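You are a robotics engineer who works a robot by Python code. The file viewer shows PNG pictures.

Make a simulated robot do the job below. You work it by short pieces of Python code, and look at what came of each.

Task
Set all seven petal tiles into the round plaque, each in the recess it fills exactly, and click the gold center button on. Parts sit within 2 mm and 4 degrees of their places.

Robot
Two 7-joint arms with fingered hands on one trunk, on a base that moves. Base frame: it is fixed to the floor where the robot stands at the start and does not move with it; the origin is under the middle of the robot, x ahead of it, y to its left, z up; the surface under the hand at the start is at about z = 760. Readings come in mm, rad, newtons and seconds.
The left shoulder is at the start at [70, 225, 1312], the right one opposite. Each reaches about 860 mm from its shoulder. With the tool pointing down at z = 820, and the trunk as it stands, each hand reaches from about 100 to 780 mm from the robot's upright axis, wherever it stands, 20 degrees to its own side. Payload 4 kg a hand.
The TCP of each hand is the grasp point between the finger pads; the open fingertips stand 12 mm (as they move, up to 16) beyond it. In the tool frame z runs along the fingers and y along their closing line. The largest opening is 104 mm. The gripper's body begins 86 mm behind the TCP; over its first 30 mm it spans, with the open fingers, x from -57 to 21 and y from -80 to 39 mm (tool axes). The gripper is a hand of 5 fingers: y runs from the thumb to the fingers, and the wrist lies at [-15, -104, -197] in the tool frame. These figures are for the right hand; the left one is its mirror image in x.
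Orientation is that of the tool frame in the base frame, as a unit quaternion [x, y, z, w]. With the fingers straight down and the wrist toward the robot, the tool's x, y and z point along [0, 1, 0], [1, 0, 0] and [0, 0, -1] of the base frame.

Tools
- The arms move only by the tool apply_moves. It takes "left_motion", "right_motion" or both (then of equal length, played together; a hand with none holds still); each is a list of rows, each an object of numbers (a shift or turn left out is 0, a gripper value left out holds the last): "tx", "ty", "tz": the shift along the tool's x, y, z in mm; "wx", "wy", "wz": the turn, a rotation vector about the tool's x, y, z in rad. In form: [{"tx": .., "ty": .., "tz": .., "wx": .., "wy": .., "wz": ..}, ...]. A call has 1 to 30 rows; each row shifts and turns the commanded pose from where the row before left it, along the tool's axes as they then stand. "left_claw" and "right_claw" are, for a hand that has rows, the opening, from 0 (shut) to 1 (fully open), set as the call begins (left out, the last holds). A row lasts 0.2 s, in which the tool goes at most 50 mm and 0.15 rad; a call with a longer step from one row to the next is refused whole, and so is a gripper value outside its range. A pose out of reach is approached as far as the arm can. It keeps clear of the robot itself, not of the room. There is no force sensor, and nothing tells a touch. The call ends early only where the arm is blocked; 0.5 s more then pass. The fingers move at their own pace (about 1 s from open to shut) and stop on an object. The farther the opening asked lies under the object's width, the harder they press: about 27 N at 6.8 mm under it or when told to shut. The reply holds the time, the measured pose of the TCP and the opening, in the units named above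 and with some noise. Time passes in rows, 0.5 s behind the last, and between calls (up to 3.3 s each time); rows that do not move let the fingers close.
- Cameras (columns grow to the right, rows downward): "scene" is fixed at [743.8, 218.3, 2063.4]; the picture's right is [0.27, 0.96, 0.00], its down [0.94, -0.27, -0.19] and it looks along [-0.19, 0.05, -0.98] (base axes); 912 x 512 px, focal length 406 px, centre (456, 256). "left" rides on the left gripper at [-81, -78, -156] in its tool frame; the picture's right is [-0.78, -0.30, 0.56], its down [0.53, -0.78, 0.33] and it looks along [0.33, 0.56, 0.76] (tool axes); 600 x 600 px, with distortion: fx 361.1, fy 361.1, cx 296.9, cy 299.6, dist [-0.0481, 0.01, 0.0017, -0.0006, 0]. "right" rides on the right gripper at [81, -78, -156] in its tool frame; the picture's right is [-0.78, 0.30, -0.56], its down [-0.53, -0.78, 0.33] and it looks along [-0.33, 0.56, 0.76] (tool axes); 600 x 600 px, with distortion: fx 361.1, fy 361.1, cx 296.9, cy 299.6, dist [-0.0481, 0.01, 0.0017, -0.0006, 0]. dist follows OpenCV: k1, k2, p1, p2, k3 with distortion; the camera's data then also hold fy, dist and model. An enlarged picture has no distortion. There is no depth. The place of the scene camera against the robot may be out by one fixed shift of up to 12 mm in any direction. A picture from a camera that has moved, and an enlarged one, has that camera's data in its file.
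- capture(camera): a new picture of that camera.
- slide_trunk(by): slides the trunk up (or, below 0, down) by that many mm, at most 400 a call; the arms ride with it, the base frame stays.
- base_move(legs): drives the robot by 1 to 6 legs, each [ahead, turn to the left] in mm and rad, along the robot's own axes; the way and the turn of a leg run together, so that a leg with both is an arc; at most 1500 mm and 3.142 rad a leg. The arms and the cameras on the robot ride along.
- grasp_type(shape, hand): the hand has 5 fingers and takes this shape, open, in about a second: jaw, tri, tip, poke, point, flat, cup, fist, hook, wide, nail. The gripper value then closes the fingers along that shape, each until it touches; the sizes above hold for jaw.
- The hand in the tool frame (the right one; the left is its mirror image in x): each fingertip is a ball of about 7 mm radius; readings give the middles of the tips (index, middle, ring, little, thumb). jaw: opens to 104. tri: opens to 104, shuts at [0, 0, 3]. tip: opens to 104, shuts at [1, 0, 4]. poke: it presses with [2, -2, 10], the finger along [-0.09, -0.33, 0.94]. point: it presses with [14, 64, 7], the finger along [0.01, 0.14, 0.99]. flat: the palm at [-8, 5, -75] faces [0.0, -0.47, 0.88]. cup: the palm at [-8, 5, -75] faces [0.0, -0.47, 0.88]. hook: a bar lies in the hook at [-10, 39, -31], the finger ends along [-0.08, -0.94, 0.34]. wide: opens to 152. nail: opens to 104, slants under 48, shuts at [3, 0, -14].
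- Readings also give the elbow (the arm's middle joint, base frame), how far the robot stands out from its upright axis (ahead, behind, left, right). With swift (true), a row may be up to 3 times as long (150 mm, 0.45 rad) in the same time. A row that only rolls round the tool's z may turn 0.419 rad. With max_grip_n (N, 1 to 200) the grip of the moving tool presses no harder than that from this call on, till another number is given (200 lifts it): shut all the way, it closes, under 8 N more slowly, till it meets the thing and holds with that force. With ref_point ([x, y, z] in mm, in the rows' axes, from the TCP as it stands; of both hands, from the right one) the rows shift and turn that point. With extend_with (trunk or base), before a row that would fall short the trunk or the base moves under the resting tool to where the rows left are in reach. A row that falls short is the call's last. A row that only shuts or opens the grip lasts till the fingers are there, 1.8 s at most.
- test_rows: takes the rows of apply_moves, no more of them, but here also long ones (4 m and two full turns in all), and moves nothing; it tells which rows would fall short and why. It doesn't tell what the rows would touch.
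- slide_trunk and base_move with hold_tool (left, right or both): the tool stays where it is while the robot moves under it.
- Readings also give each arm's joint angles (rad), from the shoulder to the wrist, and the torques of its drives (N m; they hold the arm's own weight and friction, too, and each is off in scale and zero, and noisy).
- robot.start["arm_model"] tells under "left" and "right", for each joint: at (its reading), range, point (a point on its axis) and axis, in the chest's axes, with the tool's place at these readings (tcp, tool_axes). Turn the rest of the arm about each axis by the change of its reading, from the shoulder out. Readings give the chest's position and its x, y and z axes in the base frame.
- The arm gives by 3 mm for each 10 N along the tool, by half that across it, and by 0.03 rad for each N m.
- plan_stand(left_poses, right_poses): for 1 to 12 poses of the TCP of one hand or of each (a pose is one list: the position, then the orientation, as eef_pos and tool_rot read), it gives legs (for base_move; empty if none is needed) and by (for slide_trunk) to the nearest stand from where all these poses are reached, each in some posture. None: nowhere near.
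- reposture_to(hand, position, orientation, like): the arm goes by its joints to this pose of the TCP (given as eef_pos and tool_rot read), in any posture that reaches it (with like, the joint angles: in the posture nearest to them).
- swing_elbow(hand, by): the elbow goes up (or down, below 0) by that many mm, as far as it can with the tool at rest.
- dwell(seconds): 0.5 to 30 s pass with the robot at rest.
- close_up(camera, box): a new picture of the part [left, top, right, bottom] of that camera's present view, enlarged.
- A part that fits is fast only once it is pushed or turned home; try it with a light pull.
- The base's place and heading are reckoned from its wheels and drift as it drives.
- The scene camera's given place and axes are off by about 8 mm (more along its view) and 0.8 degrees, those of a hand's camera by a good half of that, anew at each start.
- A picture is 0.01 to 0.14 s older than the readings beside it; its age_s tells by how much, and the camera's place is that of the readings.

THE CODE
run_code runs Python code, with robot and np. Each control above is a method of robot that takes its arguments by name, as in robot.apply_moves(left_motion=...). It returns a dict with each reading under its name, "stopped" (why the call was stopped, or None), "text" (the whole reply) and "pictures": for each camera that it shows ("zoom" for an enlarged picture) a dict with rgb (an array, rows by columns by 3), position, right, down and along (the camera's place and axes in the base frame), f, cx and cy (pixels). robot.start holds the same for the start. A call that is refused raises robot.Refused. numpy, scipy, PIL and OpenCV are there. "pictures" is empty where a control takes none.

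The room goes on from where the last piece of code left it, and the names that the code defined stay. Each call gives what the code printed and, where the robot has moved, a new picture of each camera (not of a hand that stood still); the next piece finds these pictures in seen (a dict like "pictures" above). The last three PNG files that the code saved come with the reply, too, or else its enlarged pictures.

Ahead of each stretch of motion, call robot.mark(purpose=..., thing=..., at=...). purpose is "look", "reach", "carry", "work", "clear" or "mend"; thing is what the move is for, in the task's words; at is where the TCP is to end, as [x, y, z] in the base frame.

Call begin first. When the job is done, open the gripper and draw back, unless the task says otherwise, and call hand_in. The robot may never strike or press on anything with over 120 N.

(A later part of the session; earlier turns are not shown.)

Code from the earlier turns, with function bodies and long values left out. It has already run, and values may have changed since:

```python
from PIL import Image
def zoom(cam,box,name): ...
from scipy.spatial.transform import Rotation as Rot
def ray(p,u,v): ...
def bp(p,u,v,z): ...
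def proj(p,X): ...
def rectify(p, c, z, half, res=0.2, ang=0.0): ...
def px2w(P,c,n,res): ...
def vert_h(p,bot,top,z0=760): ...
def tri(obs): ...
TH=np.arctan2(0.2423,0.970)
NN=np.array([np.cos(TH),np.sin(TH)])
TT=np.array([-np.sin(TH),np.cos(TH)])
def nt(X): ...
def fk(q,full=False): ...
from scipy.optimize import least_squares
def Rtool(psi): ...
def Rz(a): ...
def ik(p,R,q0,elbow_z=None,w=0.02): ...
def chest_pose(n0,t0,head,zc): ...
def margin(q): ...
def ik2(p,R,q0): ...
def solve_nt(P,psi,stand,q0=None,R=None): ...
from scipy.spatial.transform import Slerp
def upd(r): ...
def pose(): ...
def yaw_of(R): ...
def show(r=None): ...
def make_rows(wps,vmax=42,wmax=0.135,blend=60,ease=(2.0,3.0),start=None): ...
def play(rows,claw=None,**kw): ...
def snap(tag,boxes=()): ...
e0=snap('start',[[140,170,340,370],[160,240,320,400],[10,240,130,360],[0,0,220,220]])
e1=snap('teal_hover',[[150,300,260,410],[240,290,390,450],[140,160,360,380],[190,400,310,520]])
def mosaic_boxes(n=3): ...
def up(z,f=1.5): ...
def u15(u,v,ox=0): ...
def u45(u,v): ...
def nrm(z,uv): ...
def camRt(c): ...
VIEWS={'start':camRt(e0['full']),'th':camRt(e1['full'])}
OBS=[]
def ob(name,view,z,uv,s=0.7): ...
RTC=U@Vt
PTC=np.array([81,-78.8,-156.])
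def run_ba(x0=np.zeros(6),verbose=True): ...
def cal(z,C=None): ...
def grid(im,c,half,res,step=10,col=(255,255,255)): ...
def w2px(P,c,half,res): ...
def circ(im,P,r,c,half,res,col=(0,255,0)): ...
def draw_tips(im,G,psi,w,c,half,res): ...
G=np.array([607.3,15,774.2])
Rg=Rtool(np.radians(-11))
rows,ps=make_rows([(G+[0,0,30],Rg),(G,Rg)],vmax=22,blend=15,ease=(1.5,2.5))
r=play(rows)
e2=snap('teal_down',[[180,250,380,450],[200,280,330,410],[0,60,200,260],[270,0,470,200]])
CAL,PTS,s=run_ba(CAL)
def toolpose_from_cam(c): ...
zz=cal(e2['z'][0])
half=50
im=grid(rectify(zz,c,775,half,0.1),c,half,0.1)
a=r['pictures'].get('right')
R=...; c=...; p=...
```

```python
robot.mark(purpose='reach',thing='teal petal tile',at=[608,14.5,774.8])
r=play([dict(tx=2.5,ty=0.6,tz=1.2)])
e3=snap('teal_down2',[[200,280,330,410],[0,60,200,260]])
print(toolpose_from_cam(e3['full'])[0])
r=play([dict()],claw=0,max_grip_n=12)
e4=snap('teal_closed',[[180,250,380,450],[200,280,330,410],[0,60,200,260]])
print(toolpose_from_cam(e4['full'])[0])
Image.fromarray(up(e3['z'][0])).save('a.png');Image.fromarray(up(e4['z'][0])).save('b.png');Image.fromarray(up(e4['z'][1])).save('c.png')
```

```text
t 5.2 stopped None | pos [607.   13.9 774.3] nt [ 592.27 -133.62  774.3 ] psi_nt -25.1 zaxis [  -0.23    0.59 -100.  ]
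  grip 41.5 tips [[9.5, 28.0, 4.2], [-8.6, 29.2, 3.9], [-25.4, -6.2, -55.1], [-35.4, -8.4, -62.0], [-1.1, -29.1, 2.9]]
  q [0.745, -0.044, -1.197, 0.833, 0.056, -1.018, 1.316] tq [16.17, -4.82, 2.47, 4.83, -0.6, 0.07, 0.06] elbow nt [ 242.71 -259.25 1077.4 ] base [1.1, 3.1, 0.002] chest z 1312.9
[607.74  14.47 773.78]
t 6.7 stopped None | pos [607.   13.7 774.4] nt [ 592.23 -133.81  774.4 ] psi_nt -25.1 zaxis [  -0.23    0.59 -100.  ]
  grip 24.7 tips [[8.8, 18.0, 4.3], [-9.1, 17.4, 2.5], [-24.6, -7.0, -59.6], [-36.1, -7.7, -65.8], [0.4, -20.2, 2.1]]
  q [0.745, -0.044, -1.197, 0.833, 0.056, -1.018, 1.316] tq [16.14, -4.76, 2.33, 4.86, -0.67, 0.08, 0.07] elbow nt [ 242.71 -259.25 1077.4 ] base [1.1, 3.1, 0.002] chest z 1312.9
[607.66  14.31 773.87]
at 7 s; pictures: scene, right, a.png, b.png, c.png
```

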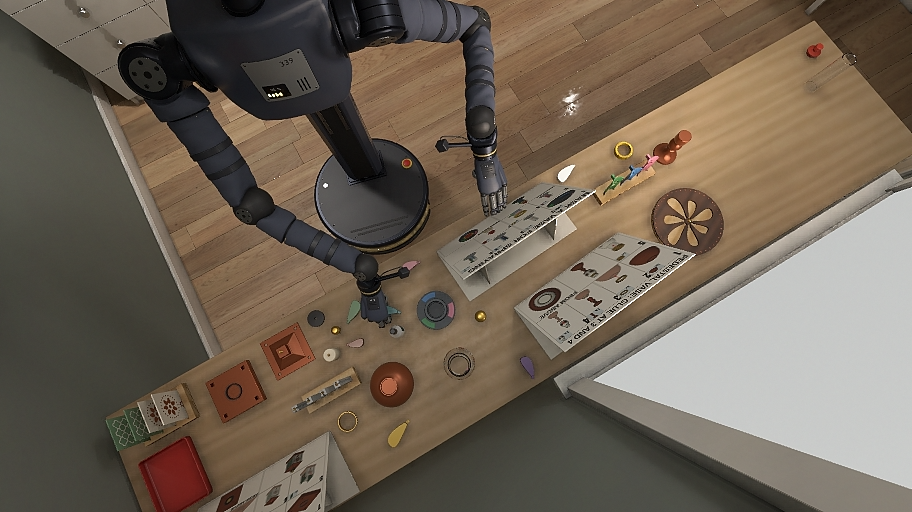

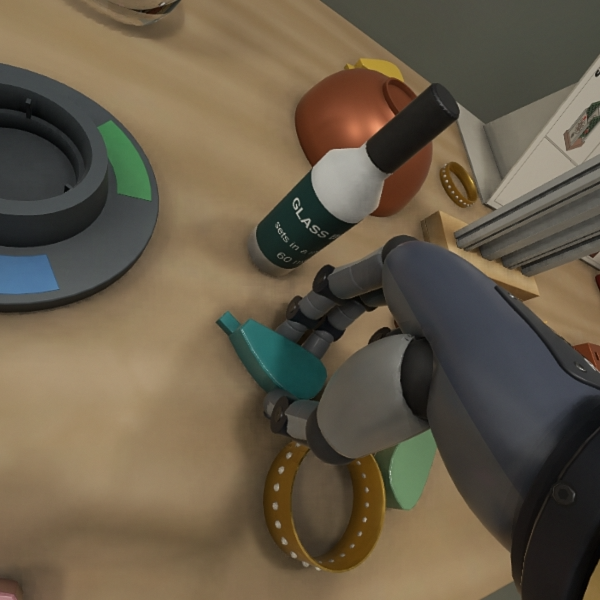

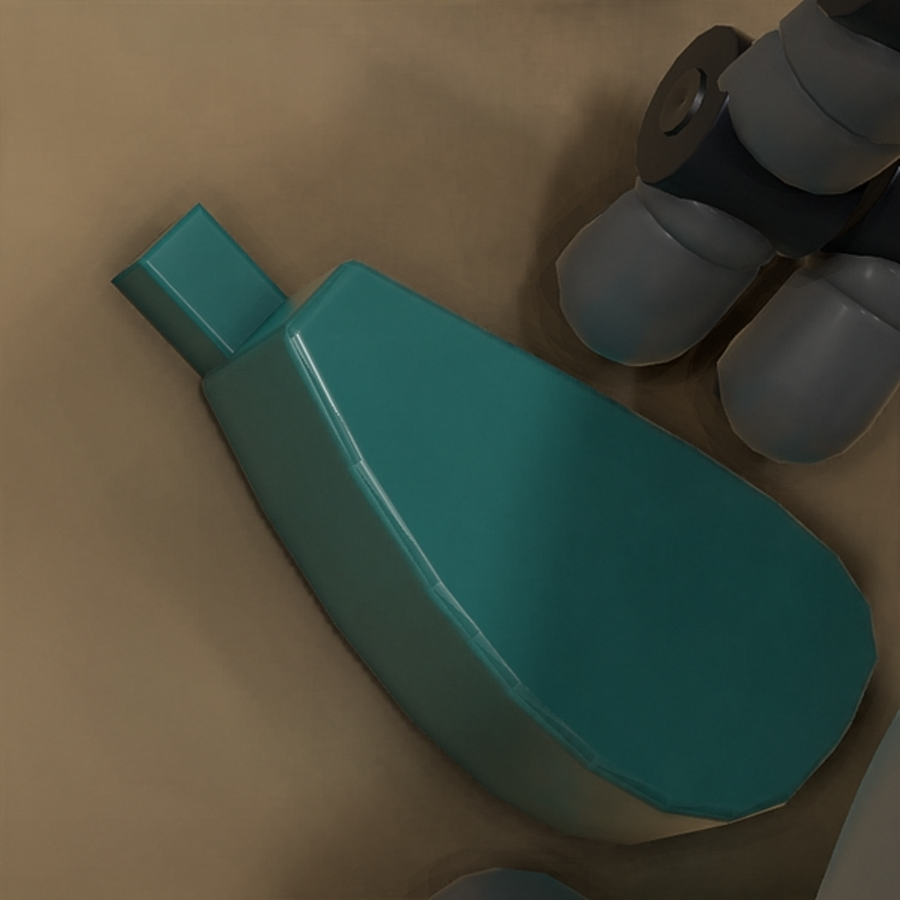

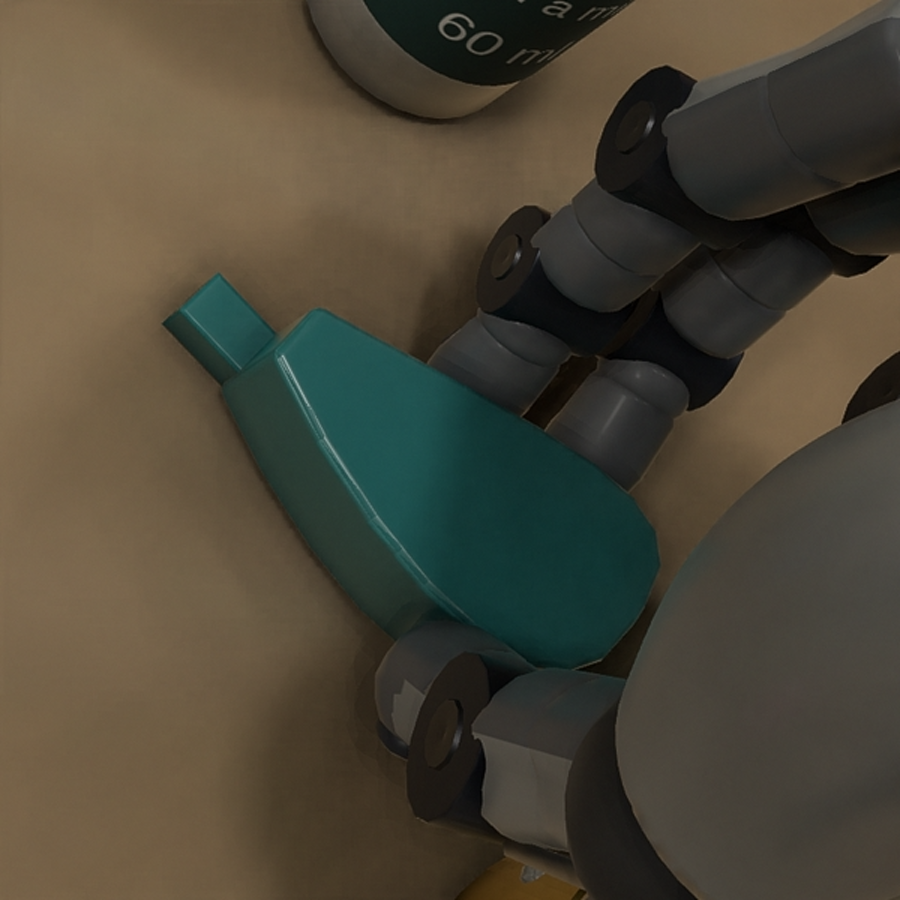

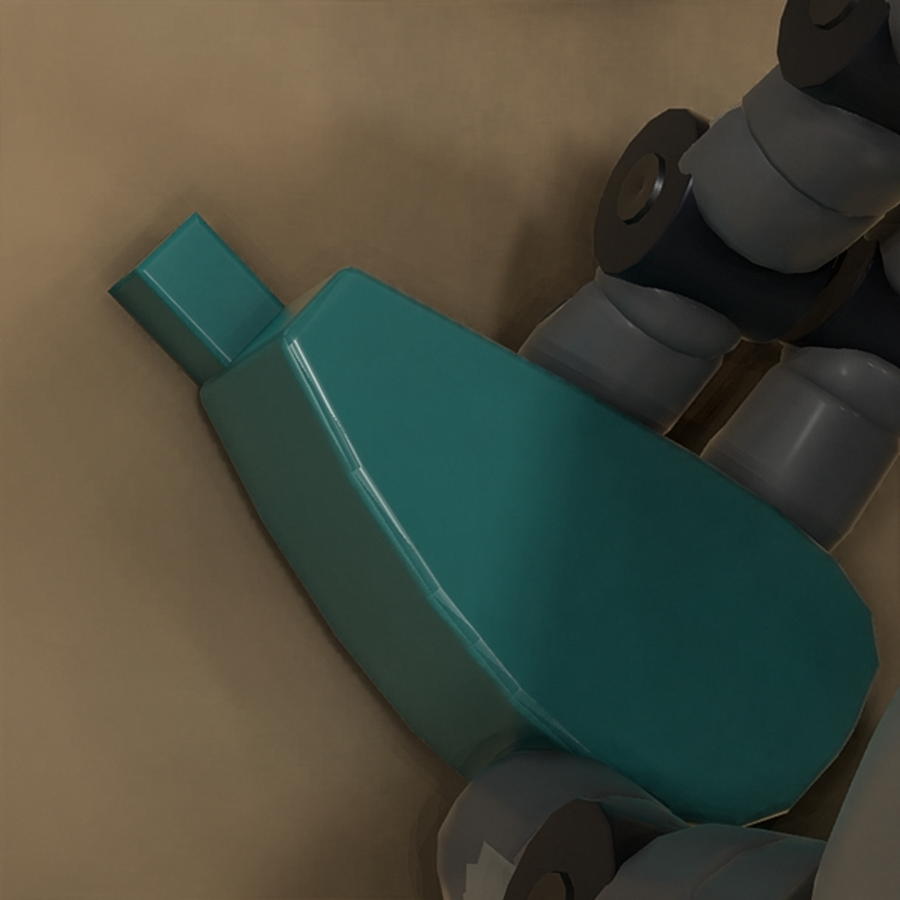

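```python
p,R=pose()
CARRY=np.array([400,-250,950.])
rows,ps=make_rows([(p+[0,0,90],R),(CARRY,Rtool(np.radians(-55)))],blend=60,ease=(3,3))
print(len(rows),robot.test_rows(right_motion=rows)['text'])
robot.mark(purpose='carry',thing='teal petal tile',at=[570,1002,783])
r=play(rows)
e5=snap('teal_lifted',[[180,250,380,450],[200,280,330,410]])
Image.fromarray(up(e5['z'][1])).save('a.png')
print(r['stands out'])
```

```text
14 every row is in reach
right fingertips at the last pose, as now bent (base frame): [[418.0, -258.0, 947.0], [404.0, -268.0, 948.0], [376.0, -257.0, 1011.0], [367.0, -262.0, 1017.0], [389.0, -232.0, 949.0]]
t 10.0 stopped None | pos [ 401.1 -248.   954.1] nt [ 329.04 -337.81  954.1 ] psi_nt -69.0 zaxis [  -0.31    0.32 -100.  ]
  grip 23.4 tips [[8.2, 16.7, 4.7], [-8.3, 17.0, 2.6], [-25.4, -3.7, -64.9], [-37.5, -4.1, -70.5], [-0.8, -19.9, 2.8]]
  q [0.693, 0.859, -1.204, 2.26, 0.387, -2.014, 2.082] tq [9.93, 4.04, 4.16, 3.49, -0.64, -0.59, 0.09] elbow nt [ 104.8  -498.97 1141.3 ] base [1.1, 3.1, 0.002] chest z 1312.4
[463.0, 270.0, 544.0, 535.0]
at 10 s; pictures: scene, right, a.png
```

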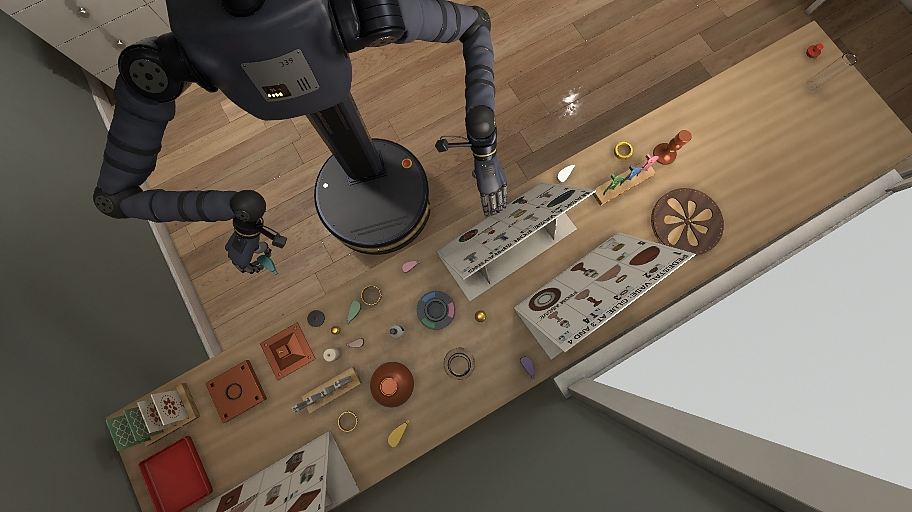

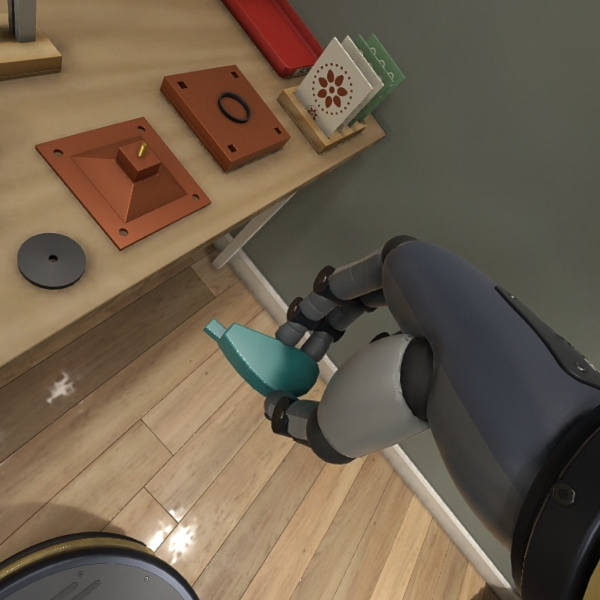

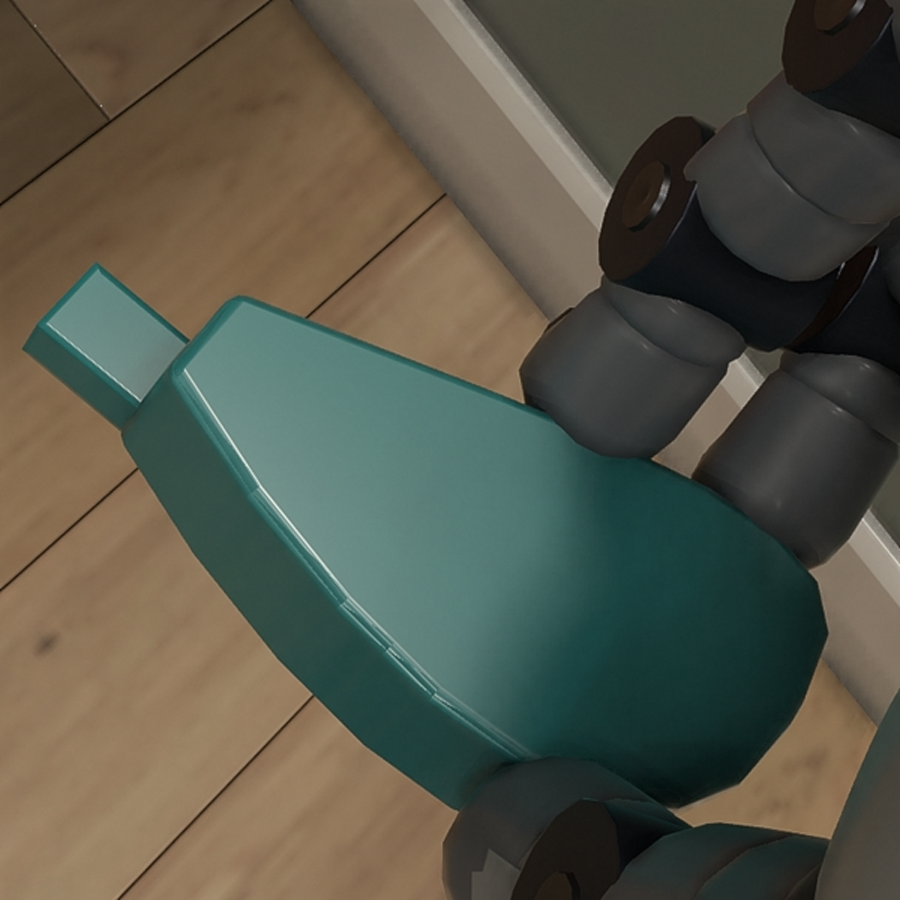

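```python
def cam2tool():
    dR=Rot.from_rotvec(CAL[:3]).as_matrix();return RTC@dR,PTC+RTC@CAL[3:6]
def tool_view(z):
    Rt,pt=cam2tool();d=dict(z);d['position']=pt;d['right'],d['down'],d['along']=Rt.T;return d
# teal points in the tool frame at closing
tv=tool_view(e4['z'][1])
zt_top=773.9+0.3-775.8+0.0
p,R=toolpose_from_cam(e4['full'])
zz=cal(e4['z'][1])
P4={}
for n,uv,h in [('A',(195,212),5.8),('B',(136,269),5.8),('C',(108,291),0),('D',(873,615),15.2),('E',(879,662),15.2),('F',(347,267),15.2),('G',(284,337),15.2),('H',(353,468),15.2),('I',(432,595),15.2),('J',(200,392),0.6)]:
    P4[n]=(R.T@(bp(zz,*u15(*uv),760.2+h)-p))
print(P4)
obs=dict(A=(98,263),B=(39,326),C=(23,348),D=(818,580),E=(829,634),F=(238,294),G=(171,370),H=(250,492),I=(340,606),J=(122,433))
tv=tool_view(e5['z'][1])
X=np.array([P4[k] for k in obs]);U=np.array([u15(*obs[k]) for k in obs])
s=least_squares(lambda x:(proj(tv,Rot.from_rotvec(x[:3]).apply(X)+x[3:])-U).ravel(),np.zeros(6))
print(np.degrees(s.x[:3]),s.x[3:],s.fun)
e5b=snap('teal_lifted_b',[[200,280,330,410]])
print(np.abs(e5b['z'][0]['rgb'].astype(float)-e5['z'][1]['rgb']).mean())
za=zoom('scene',[215,215,315,290],'a.png')
Image.fromarray(up(e5b['z'][0])).save('b.png')
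```

```text
{'A': array([43.79, 13.33,  7.95]), 'B': array([45.8 ,  6.64,  7.98]), 'C': array([45.69,  6.77, 13.78]), 'D': array([-18.47,   9.78,  -1.62]), 'E': array([-20.24,   6.44,  -1.61]), 'F': array([33.88, 11.03, -1.47]), 'G': array([35.98,  3.4 , -1.44]), 'H': array([27.19, -2.65, -1.44]), 'I': array([17.84, -8.01, -1.45]), 'J': array([35.92,  3.21, 13.16])}
[-0.33 -9.07 -2.76] [ 3.92 -0.39  4.21] [-1.19 -0.74 -0.16 -2.18  1.04 -0.23  0.65  2.84 -0.48 -2.42 -2.53  1.92  0.67  0.6   0.64 -1.09  0.61 -0.01  0.73  1.34]
1.4716916666666666
at 10 s; pictures: a.png, b.png
```

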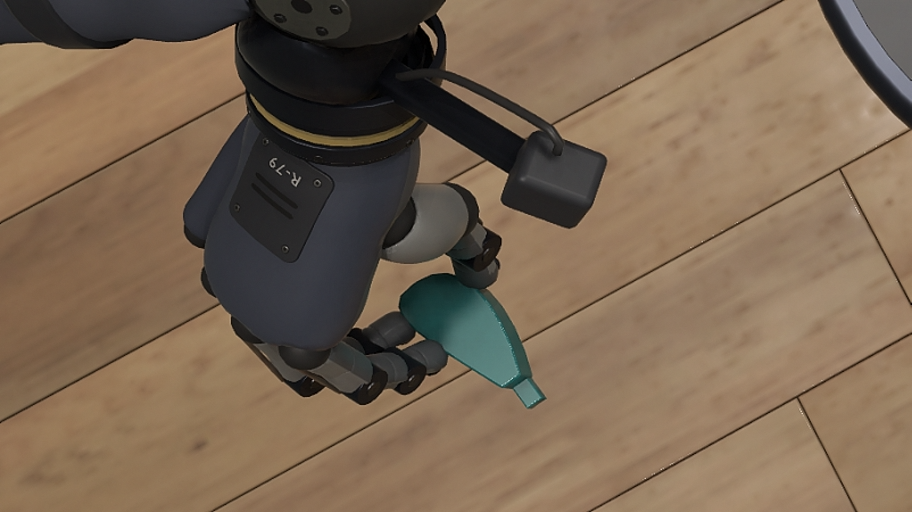

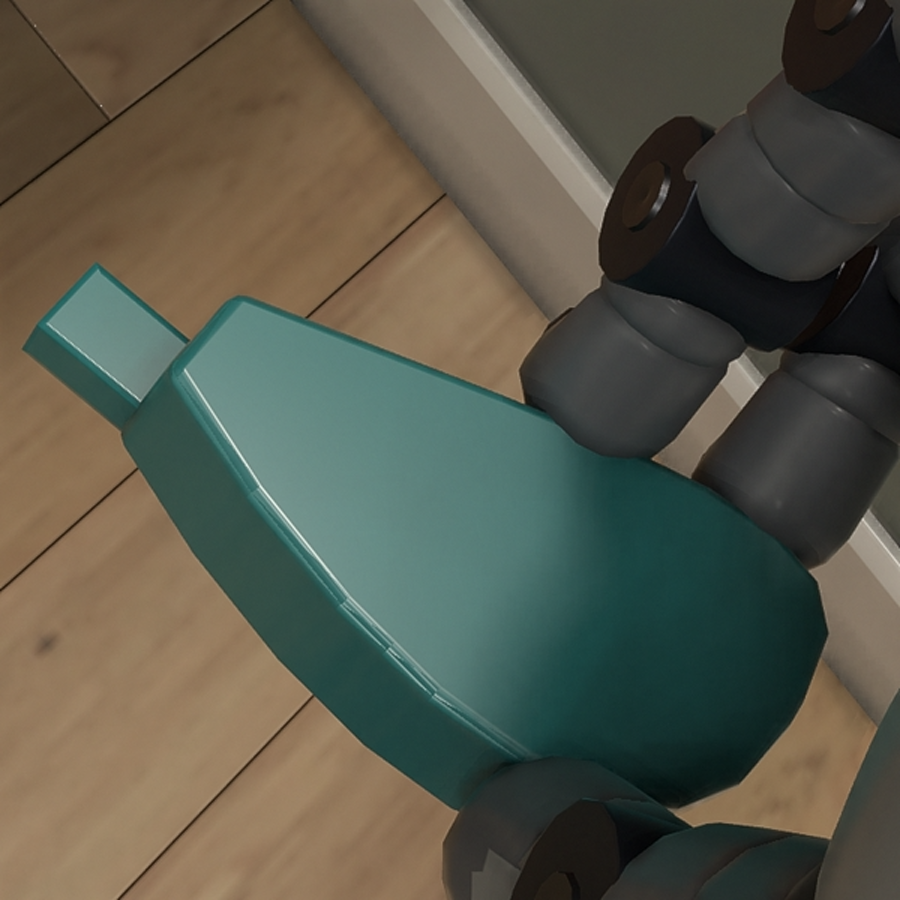

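```python
def from_nt(P): return np.r_[P[0]*NN+P[1]*TT,P[2]]
p,R=pose()
tg=from_nt([505,-272,870])
rows,ps=make_rows([(tg,Rtool(np.radians(-40)))],vmax=48,ease=(1.0,1.5))
print(len(rows))
robot.mark(purpose='mend',thing='teal petal tile',at=tg.tolist())
r=play(rows,max_grip_n=7)
e6=snap('teal_over',[[180,250,380,450],[200,280,330,410]])
Image.fromarray(up(e6['z'][1])).save('a.png')
```

```text
6
t 11.8 stopped None | pos [ 555.1 -140.9  866.6] nt [ 504.41 -271.23  866.6 ] psi_nt -53.9 zaxis [   0.25   -0.54 -100.  ]
  grip 23.4 tips [[9.2, 17.7, 4.0], [-9.1, 17.8, 3.3], [-25.4, -3.7, -64.9], [-37.5, -4.1, -70.5], [-1.2, -20.0, 2.7]]
  q [0.845, 0.435, -1.335, 1.543, 0.286, -1.597, 1.791] tq [15.57, 0.55, 4.68, 3.63, -0.69, -0.21, 0.04] elbow nt [ 210.65 -407.81 1111.5 ] base [1.1, 3.1, 0.002] chest z 1310.6
at 12 s; pictures: scene, right, a.png
```

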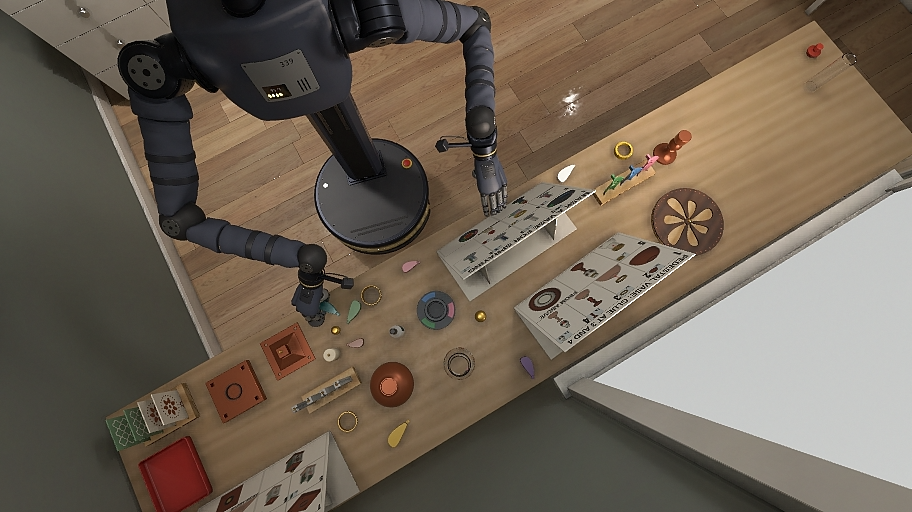

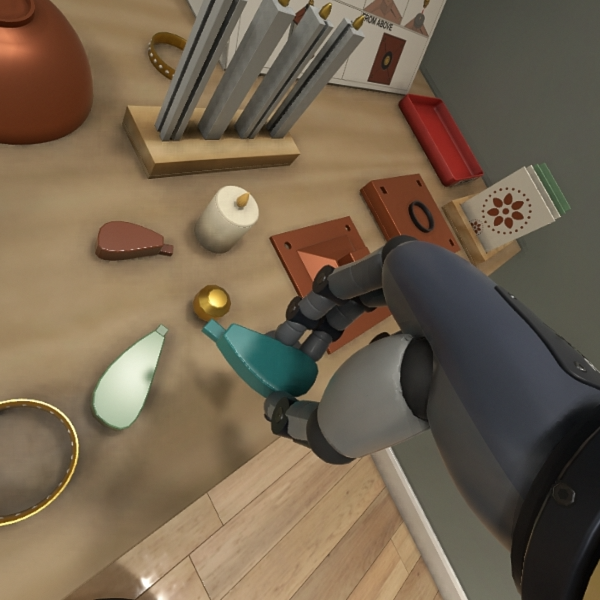

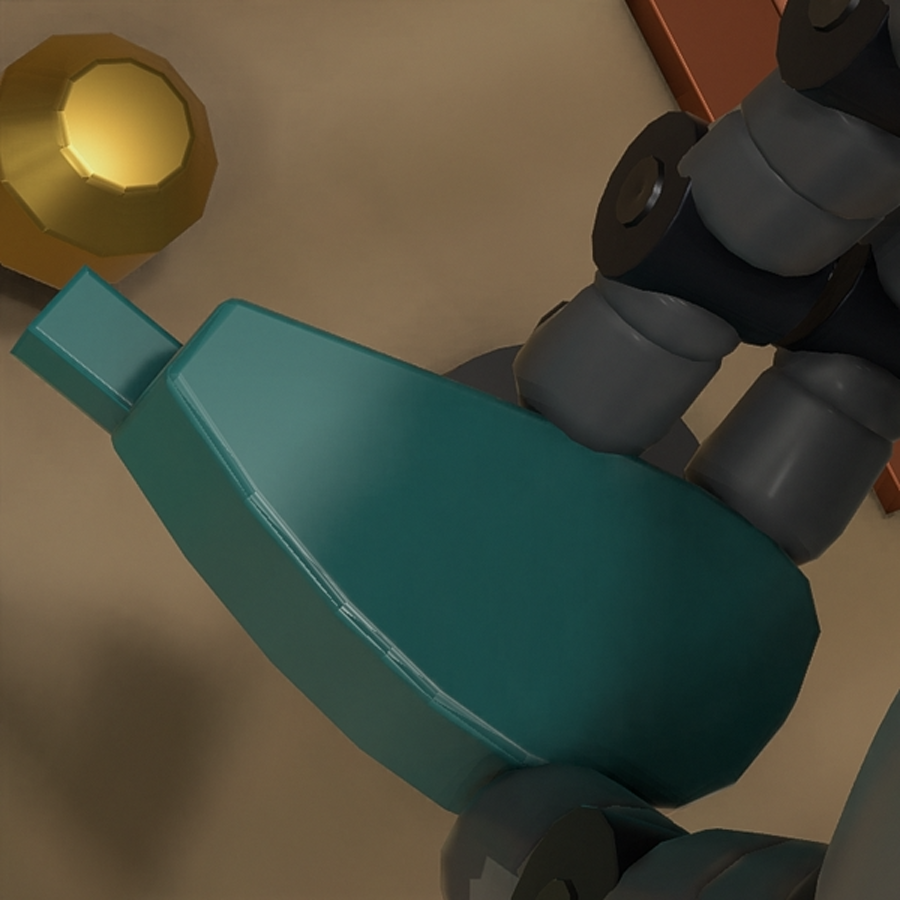

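```python
r=upd(robot.dwell(seconds=2));show()
e7=snap('teal_over2',[[180,250,380,450],[200,280,330,410]])
Image.fromarray(up(e7['z'][1])).save('a.png')
d=np.abs(e7['z'][1]['rgb'].astype(float)-e6['z'][1]['rgb']).mean(2)
Image.fromarray(np.uint8(np.clip(d*8,0,255))).resize((900,900)).save('b.png')
```

```text
t 13.8 stopped None | pos [ 554.9 -140.9  866.8] nt [ 504.21 -271.18  866.8 ] psi_nt -53.9 zaxis [   0.17   -0.36 -100.  ]
  grip 24.0 tips [[8.7, 16.7, 3.3], [-8.4, 16.6, 2.8], [-25.4, -3.7, -64.9], [-37.5, -4.1, -70.5], [0.0, -20.5, 3.3]]
  q [0.845, 0.435, -1.335, 1.545, 0.288, -1.597, 1.791] tq [15.53, -0.19, 4.98, 3.64, -0.8, -0.31, 0.07] elbow nt [ 210.65 -407.81 1111.5 ] base [1.1, 3.1, 0.002] chest z 1310.6
at 14 s; pictures: scene, a.png, b.png
```

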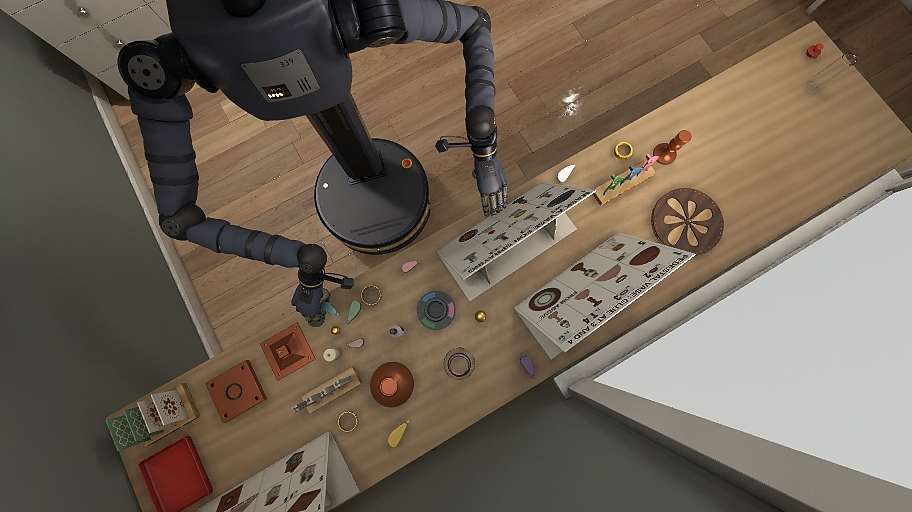

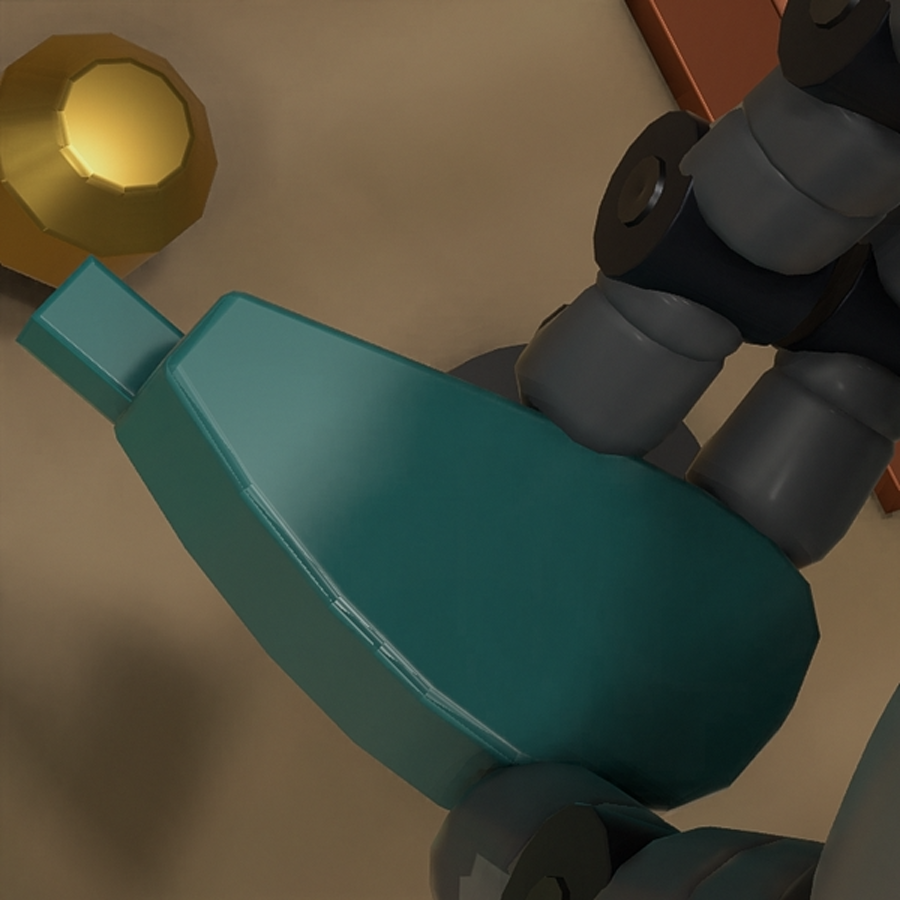

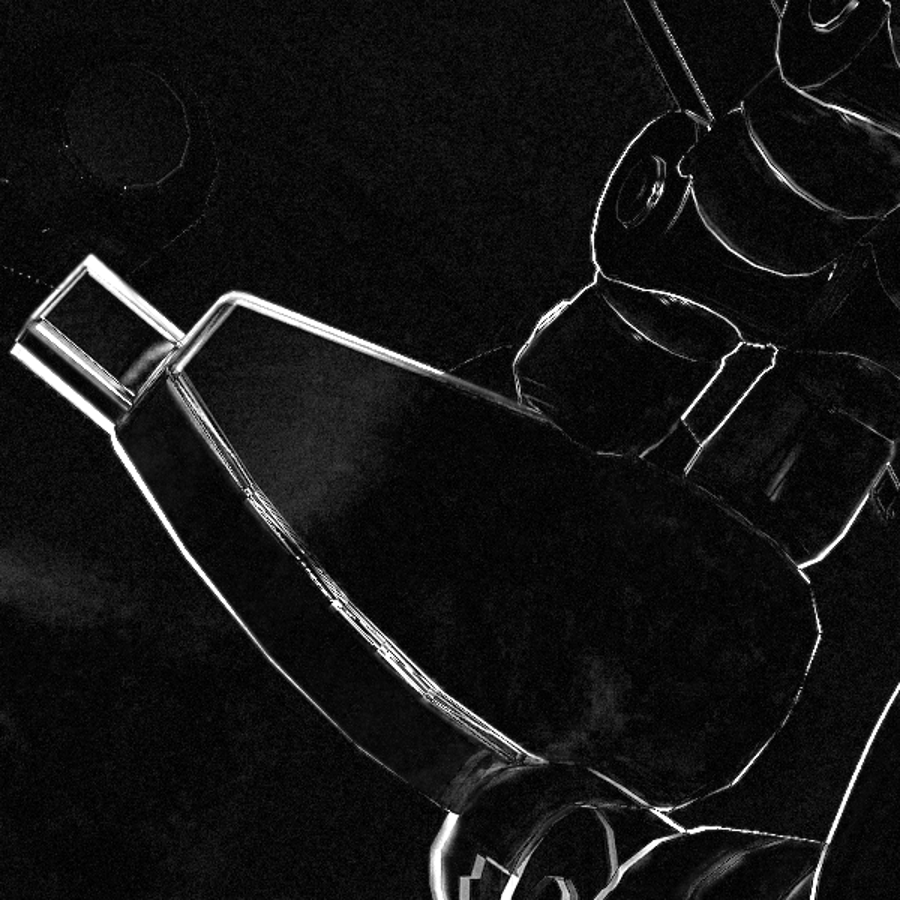

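```python
rows,ps=make_rows([(np.array([415,-240,935.]),Rtool(np.radians(-42)))],ease=(2,2))
robot.mark(purpose='carry',thing='teal petal tile',at=[570,1002,783])
r=play(rows)
print(r['stands out'])
el=np.array(r['right_elbow'])
# preview of the drive in table coordinates
def simdrive(x,y,h,legs,n=10):
    out=[]
    for d,a in legs:
        for i in range(n):
            hm=h+a/n/2;x+=d/n*np.cos(hm);y+=d/n*np.sin(hm);h+=a/n;out.append((x,y,h))
    return out
b=r['robot x, y, heading']
legs=[[0,np.radians(62+14.03)-b[2]],[720,np.radians(28)]]
p,R=pose()
for x,y,h in simdrive(*b,legs,6):
    f=lambda P: nt(np.r_[x,y,0]+Rz(h)@P).round()
    print(nt(np.array([x,y])).round(),round(np.degrees(h-TH)),f(p),f(el))
```

```text
t 15.6 stopped None | pos [ 414.6 -241.   932.8] nt [ 343.83 -334.29  932.8 ] psi_nt -56.1 zaxis [   0.24   -0.55 -100.  ]
  grip 24.0 tips [[8.7, 16.7, 3.3], [-8.4, 16.6, 2.8], [-25.4, -3.7, -64.9], [-37.5, -4.1, -70.5], [0.0, -20.5, 3.3]]
  q [0.716, 0.902, -1.297, 2.232, 0.312, -1.808, 1.932] tq [10.37, 4.59, 4.21, 3.57, -0.82, -0.48, 0.13] elbow nt [  98.93 -510.49 1150.5 ] base [1.1, 3.1, 0.002] chest z 1310.8
[463.0, 270.0, 544.0, 542.0]
[2. 3.] -1 [ 411. -247.  933.] [ 211. -473. 1150.]
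[2. 3.] 11 [ 456. -152.  933.] [ 310. -416. 1150.]
[2. 3.] 24 [479. -48. 933.] [ 395. -338. 1151.]
[2. 3.] 37 [478.  57. 933.] [ 460. -244. 1150.]
[2. 3.] 49 [455. 160. 933.] [ 503. -138. 1150.]
[2. 3.] 62 [409. 256. 933.] [ 521.  -24. 1150.]
[ 54. 111.] 67 [439. 396. 933.] [ 574.  126. 1150.]
[ 97. 223.] 71 [458. 539. 933.] [ 614.  280. 1150.]
[131. 338.] 76 [465. 682. 933.] [ 641.  437. 1150.]
[155. 456.] 81 [460. 826. 933.] [ 655.  596. 1150.]
[169. 575.] 85 [443. 968. 933.] [ 657.  755. 1150.]
[174. 695.] 90 [ 415. 1109.  933.] [ 646.  914. 1150.]
at 16 s; pictures: scene, right
```

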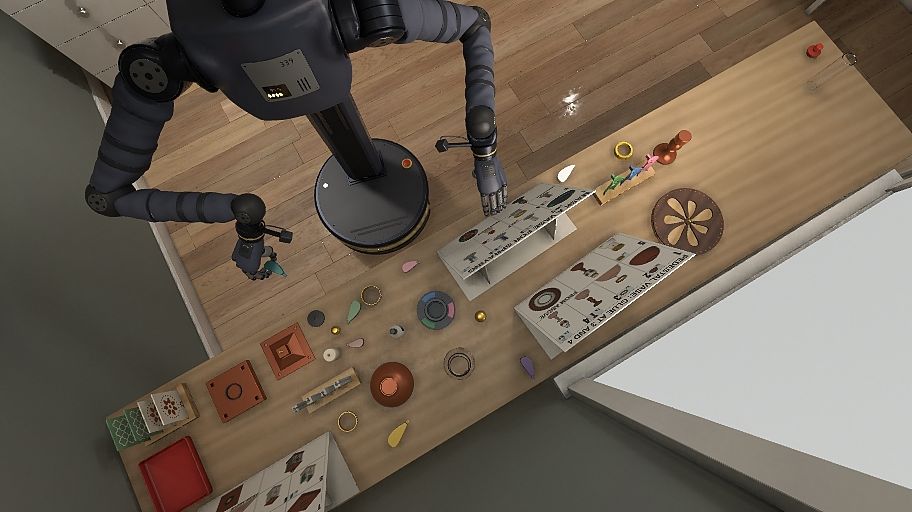

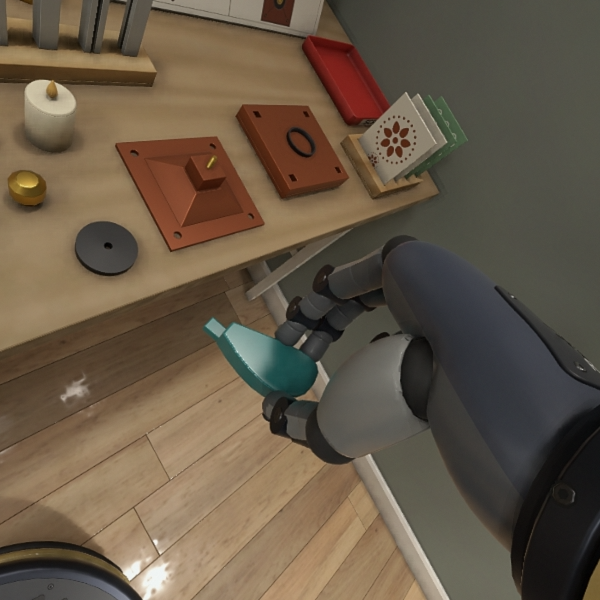

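```python
robot.mark(purpose='carry',thing='teal petal tile',at=[570,1002,783])
legs=[[0,float(np.radians(62.5+14.03)-b[2])],[715,float(np.radians(27.5))]]
r=upd(robot.base_move(legs=legs));show()
print(r['text'][-700:])
e8=snap('teal_arrived',[[200,280,330,410]])
Image.fromarray(up(e8['z'][0])).save('a.png')
```

```text
t 23.1 stopped None | pos [ 157.9 1152.3  932.4] nt [ 432.45 1079.68  932.4 ] psi_nt 46.5 zaxis [   0.24    0.14 -100.  ]
  grip 22.3 tips [[8.7, 18.7, 4.2], [-8.2, 18.4, 4.0], [-25.4, -3.7, -64.9], [-37.5, -4.1, -70.5], [-0.4, -19.8, 3.5]]
  q [0.714, 0.901, -1.295, 2.234, 0.312, -1.81, 1.93] tq [10.15, 4.52, 4.26, 3.54, -0.76, -0.43, 0.06] elbow nt [ 659.26  878.93 1145.7 ] base [16.1, 701.1, 1.792] chest z 1312.2
w: [-439.7, 579.0, 1105.3]
right_eef_pos: [157.9, 1152.3, 932.4]
right_tool_rot: [0.254, 0.967, 0.001, 0.001]
right_grip_width: 22.3
right_shape: tri
right_fingertips: [[8.7, 18.7, 4.2], [-8.2, 18.4, 4.0], [-25.4, -3.7, -64.9], [-37.5, -4.1, -70.5], [-0.4, -19.8, 3.5]]
right_joint angles: [0.714, 0.901, -1.295, 2.234, 0.312, -1.81, 1.93]
right_joint torques: [10.15, 4.52, 4.26, 3.54, -0.76, -0.43, 0.06]
right_elbow: [426.6, 1012.5, 1145.7]
trunk travel left (down, up): [-807.0, 133.0]
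robot x, y, heading: [16.1, 701.1, 1.792]
stands out: [463.0, 270.0, 544.0, 542.0]
chest position: [14.9, 696.3, 1312.2]
chest axes: [[-0.2196, 0.9756, -0.0006], [-0.9756, -0.2196, 0.0], [-0.0002, 0.0006, 1.0]]
at 23 s; pictures: scene, right, left, a.png
```

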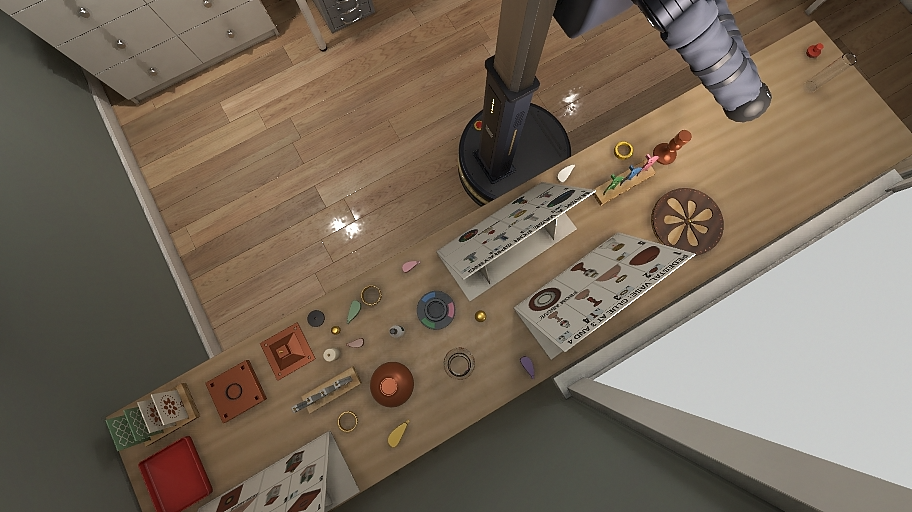

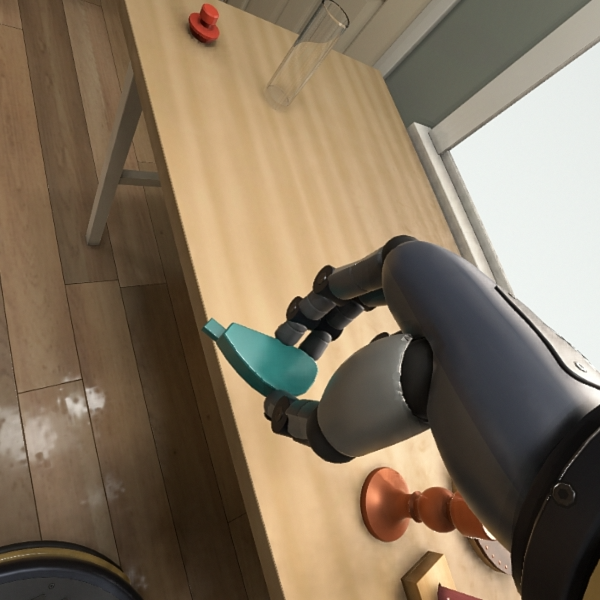

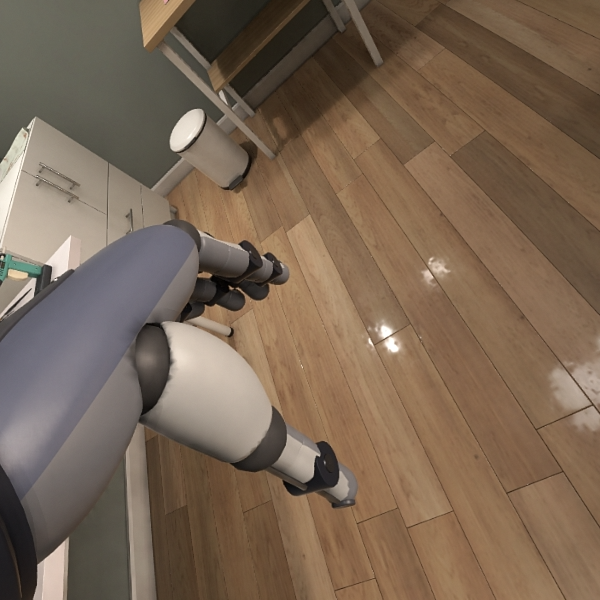

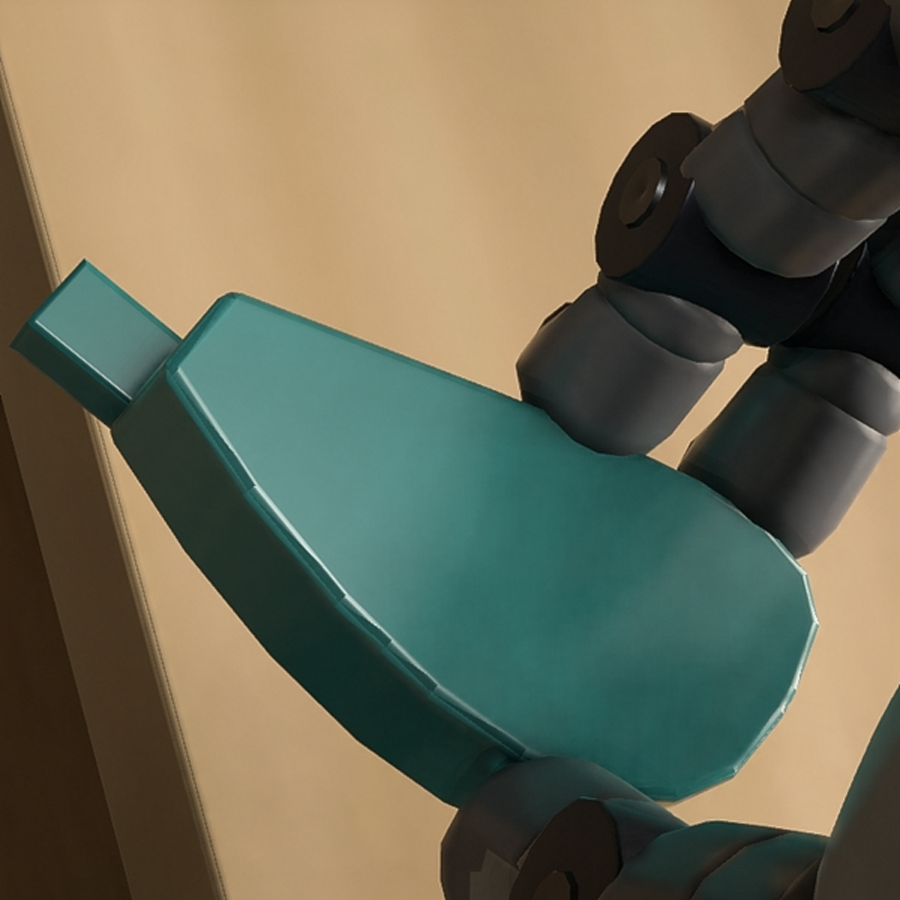

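```python
c=cal(e8['full'])
B,h,e=vert_h(c,(385,503),(470,516));print('candle base',nt(B),h,e)
print('edge',[nt(bp(c,u,v,760)) for u,v in [(135,45),(190,260),(283,595)]])
def fit_pts(tv,X,U,x0=np.zeros(6)):
    s=least_squares(lambda x:(proj(tv,Rot.from_rotvec(x[:3]).apply(X)+x[3:])-U).ravel(),x0);return s
obs=dict(A=(84,260),B=(26,323),C=(9,345),D=(809,574),E=(819,626),F=(231,292),G=(166,369),H=(248,490),I=(338,601),J=(112,430))
s=fit_pts(tool_view(e8['z'][0]),np.array([P4[k] for k in obs]),np.array([u15(*obs[k]) for k in obs]))
print(np.degrees(s.x[:3]),s.x[3:],s.fun)
DR=Rot.from_rotvec(s.x[:3]).as_matrix()
Rlev=Rtool(np.radians(-11))@DR.T
p,R=pose()
Rm=Slerp([0,1],Rot.from_matrix([R,Rlev]))(0.75).as_matrix()
rows,ps=make_rows([(from_nt([690,905,955]),Rm),(from_nt([778,850,890]),Rlev)],blend=60)
print(len(rows),robot.test_rows(right_motion=rows)['text'])
for p_,R_ in ps: print(nt(p_).round(),end=' ')
```

```text
candle base [621.4  904.06 760.  ] 106.50715212131809 3.0665681932781967
edge [array([ 481.82, 1513.69,  760.  ]), array([ 475.36, 1221.44,  760.  ]), array([469.73, 896.65, 760.  ])]
[ 0.57 -7.19 -3.87] [ 4.49 -0.24  4.25] [-0.17 -1.05  0.93 -1.85  1.08  0.17 -0.06  1.89 -0.11 -2.2  -2.49  0.96  0.53 -0.35 -0.15 -1.18  0.89  1.74 -0.47  1.87]
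14 every row is in reach
right fingertips at the last pose, as now bent (base frame): [[569.0, 1018.0, 888.0], [565.0, 1002.0, 886.0], [536.0, 983.0, 952.0], [532.0, 971.0, 957.0], [530.0, 1019.0, 888.0]]
[ 432. 1080.  932.] [ 440. 1074.  933.] [ 464. 1058.  935.] [ 496. 1036.  938.] [ 528. 1015.  941.] [560. 993. 944.] [592. 972. 946.] [624. 950. 949.] [654. 929. 951.] [676. 914. 949.] [707. 894. 939.] [736. 876. 921.] [759. 862. 904.] [773. 853. 893.] [778. 850. 890.]
at 23 s; pictures: scene
```

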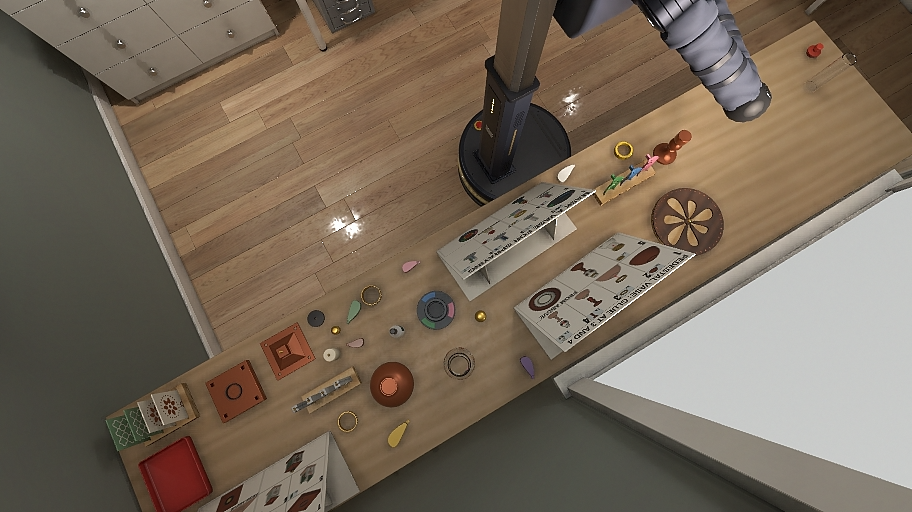

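```python
rows,ps=make_rows([(from_nt([715,860,950]),Rm),(from_nt([795,800,885]),Rlev)],blend=60)
print(len(rows),robot.test_rows(right_motion=rows)['text'])
r=play(rows)
f1=snap('plq_high',mosaic_boxes(3)+[[200,280,330,410],[40,180,400,540]])
Image.fromarray(up(f1['z'][-1])).save('a.png')
```

```text
14 every row is in reach
right fingertips at the last pose, as now bent (base frame): [[598.0, 974.0, 883.0], [593.0, 958.0, 881.0], [565.0, 939.0, 947.0], [561.0, 927.0, 952.0], [559.0, 975.0, 883.0]]
t 26.2 stopped None | pos [579.4 971.  886.2] nt [797.45 801.64 886.2 ] psi_nt -28.7 zaxis [  3.39  11.95 -99.23]
  grip 23.1 tips [[8.7, 18.7, 4.2], [-8.7, 17.8, 3.7], [-25.4, -3.7, -64.9], [-37.5, -4.1, -70.5], [0.7, -20.4, 2.4]]
  q [0.476, 1.81, -1.662, 2.039, 0.567, -1.038, 3.007] tq [0.55, 12.68, 2.29, 0.72, -0.2, -0.91, 0.02] elbow nt [ 734.43  702.04 1362.8 ] base [16.1, 701.1, 1.792] chest z 1310.6
at 26 s; pictures: scene, right, a.png
```

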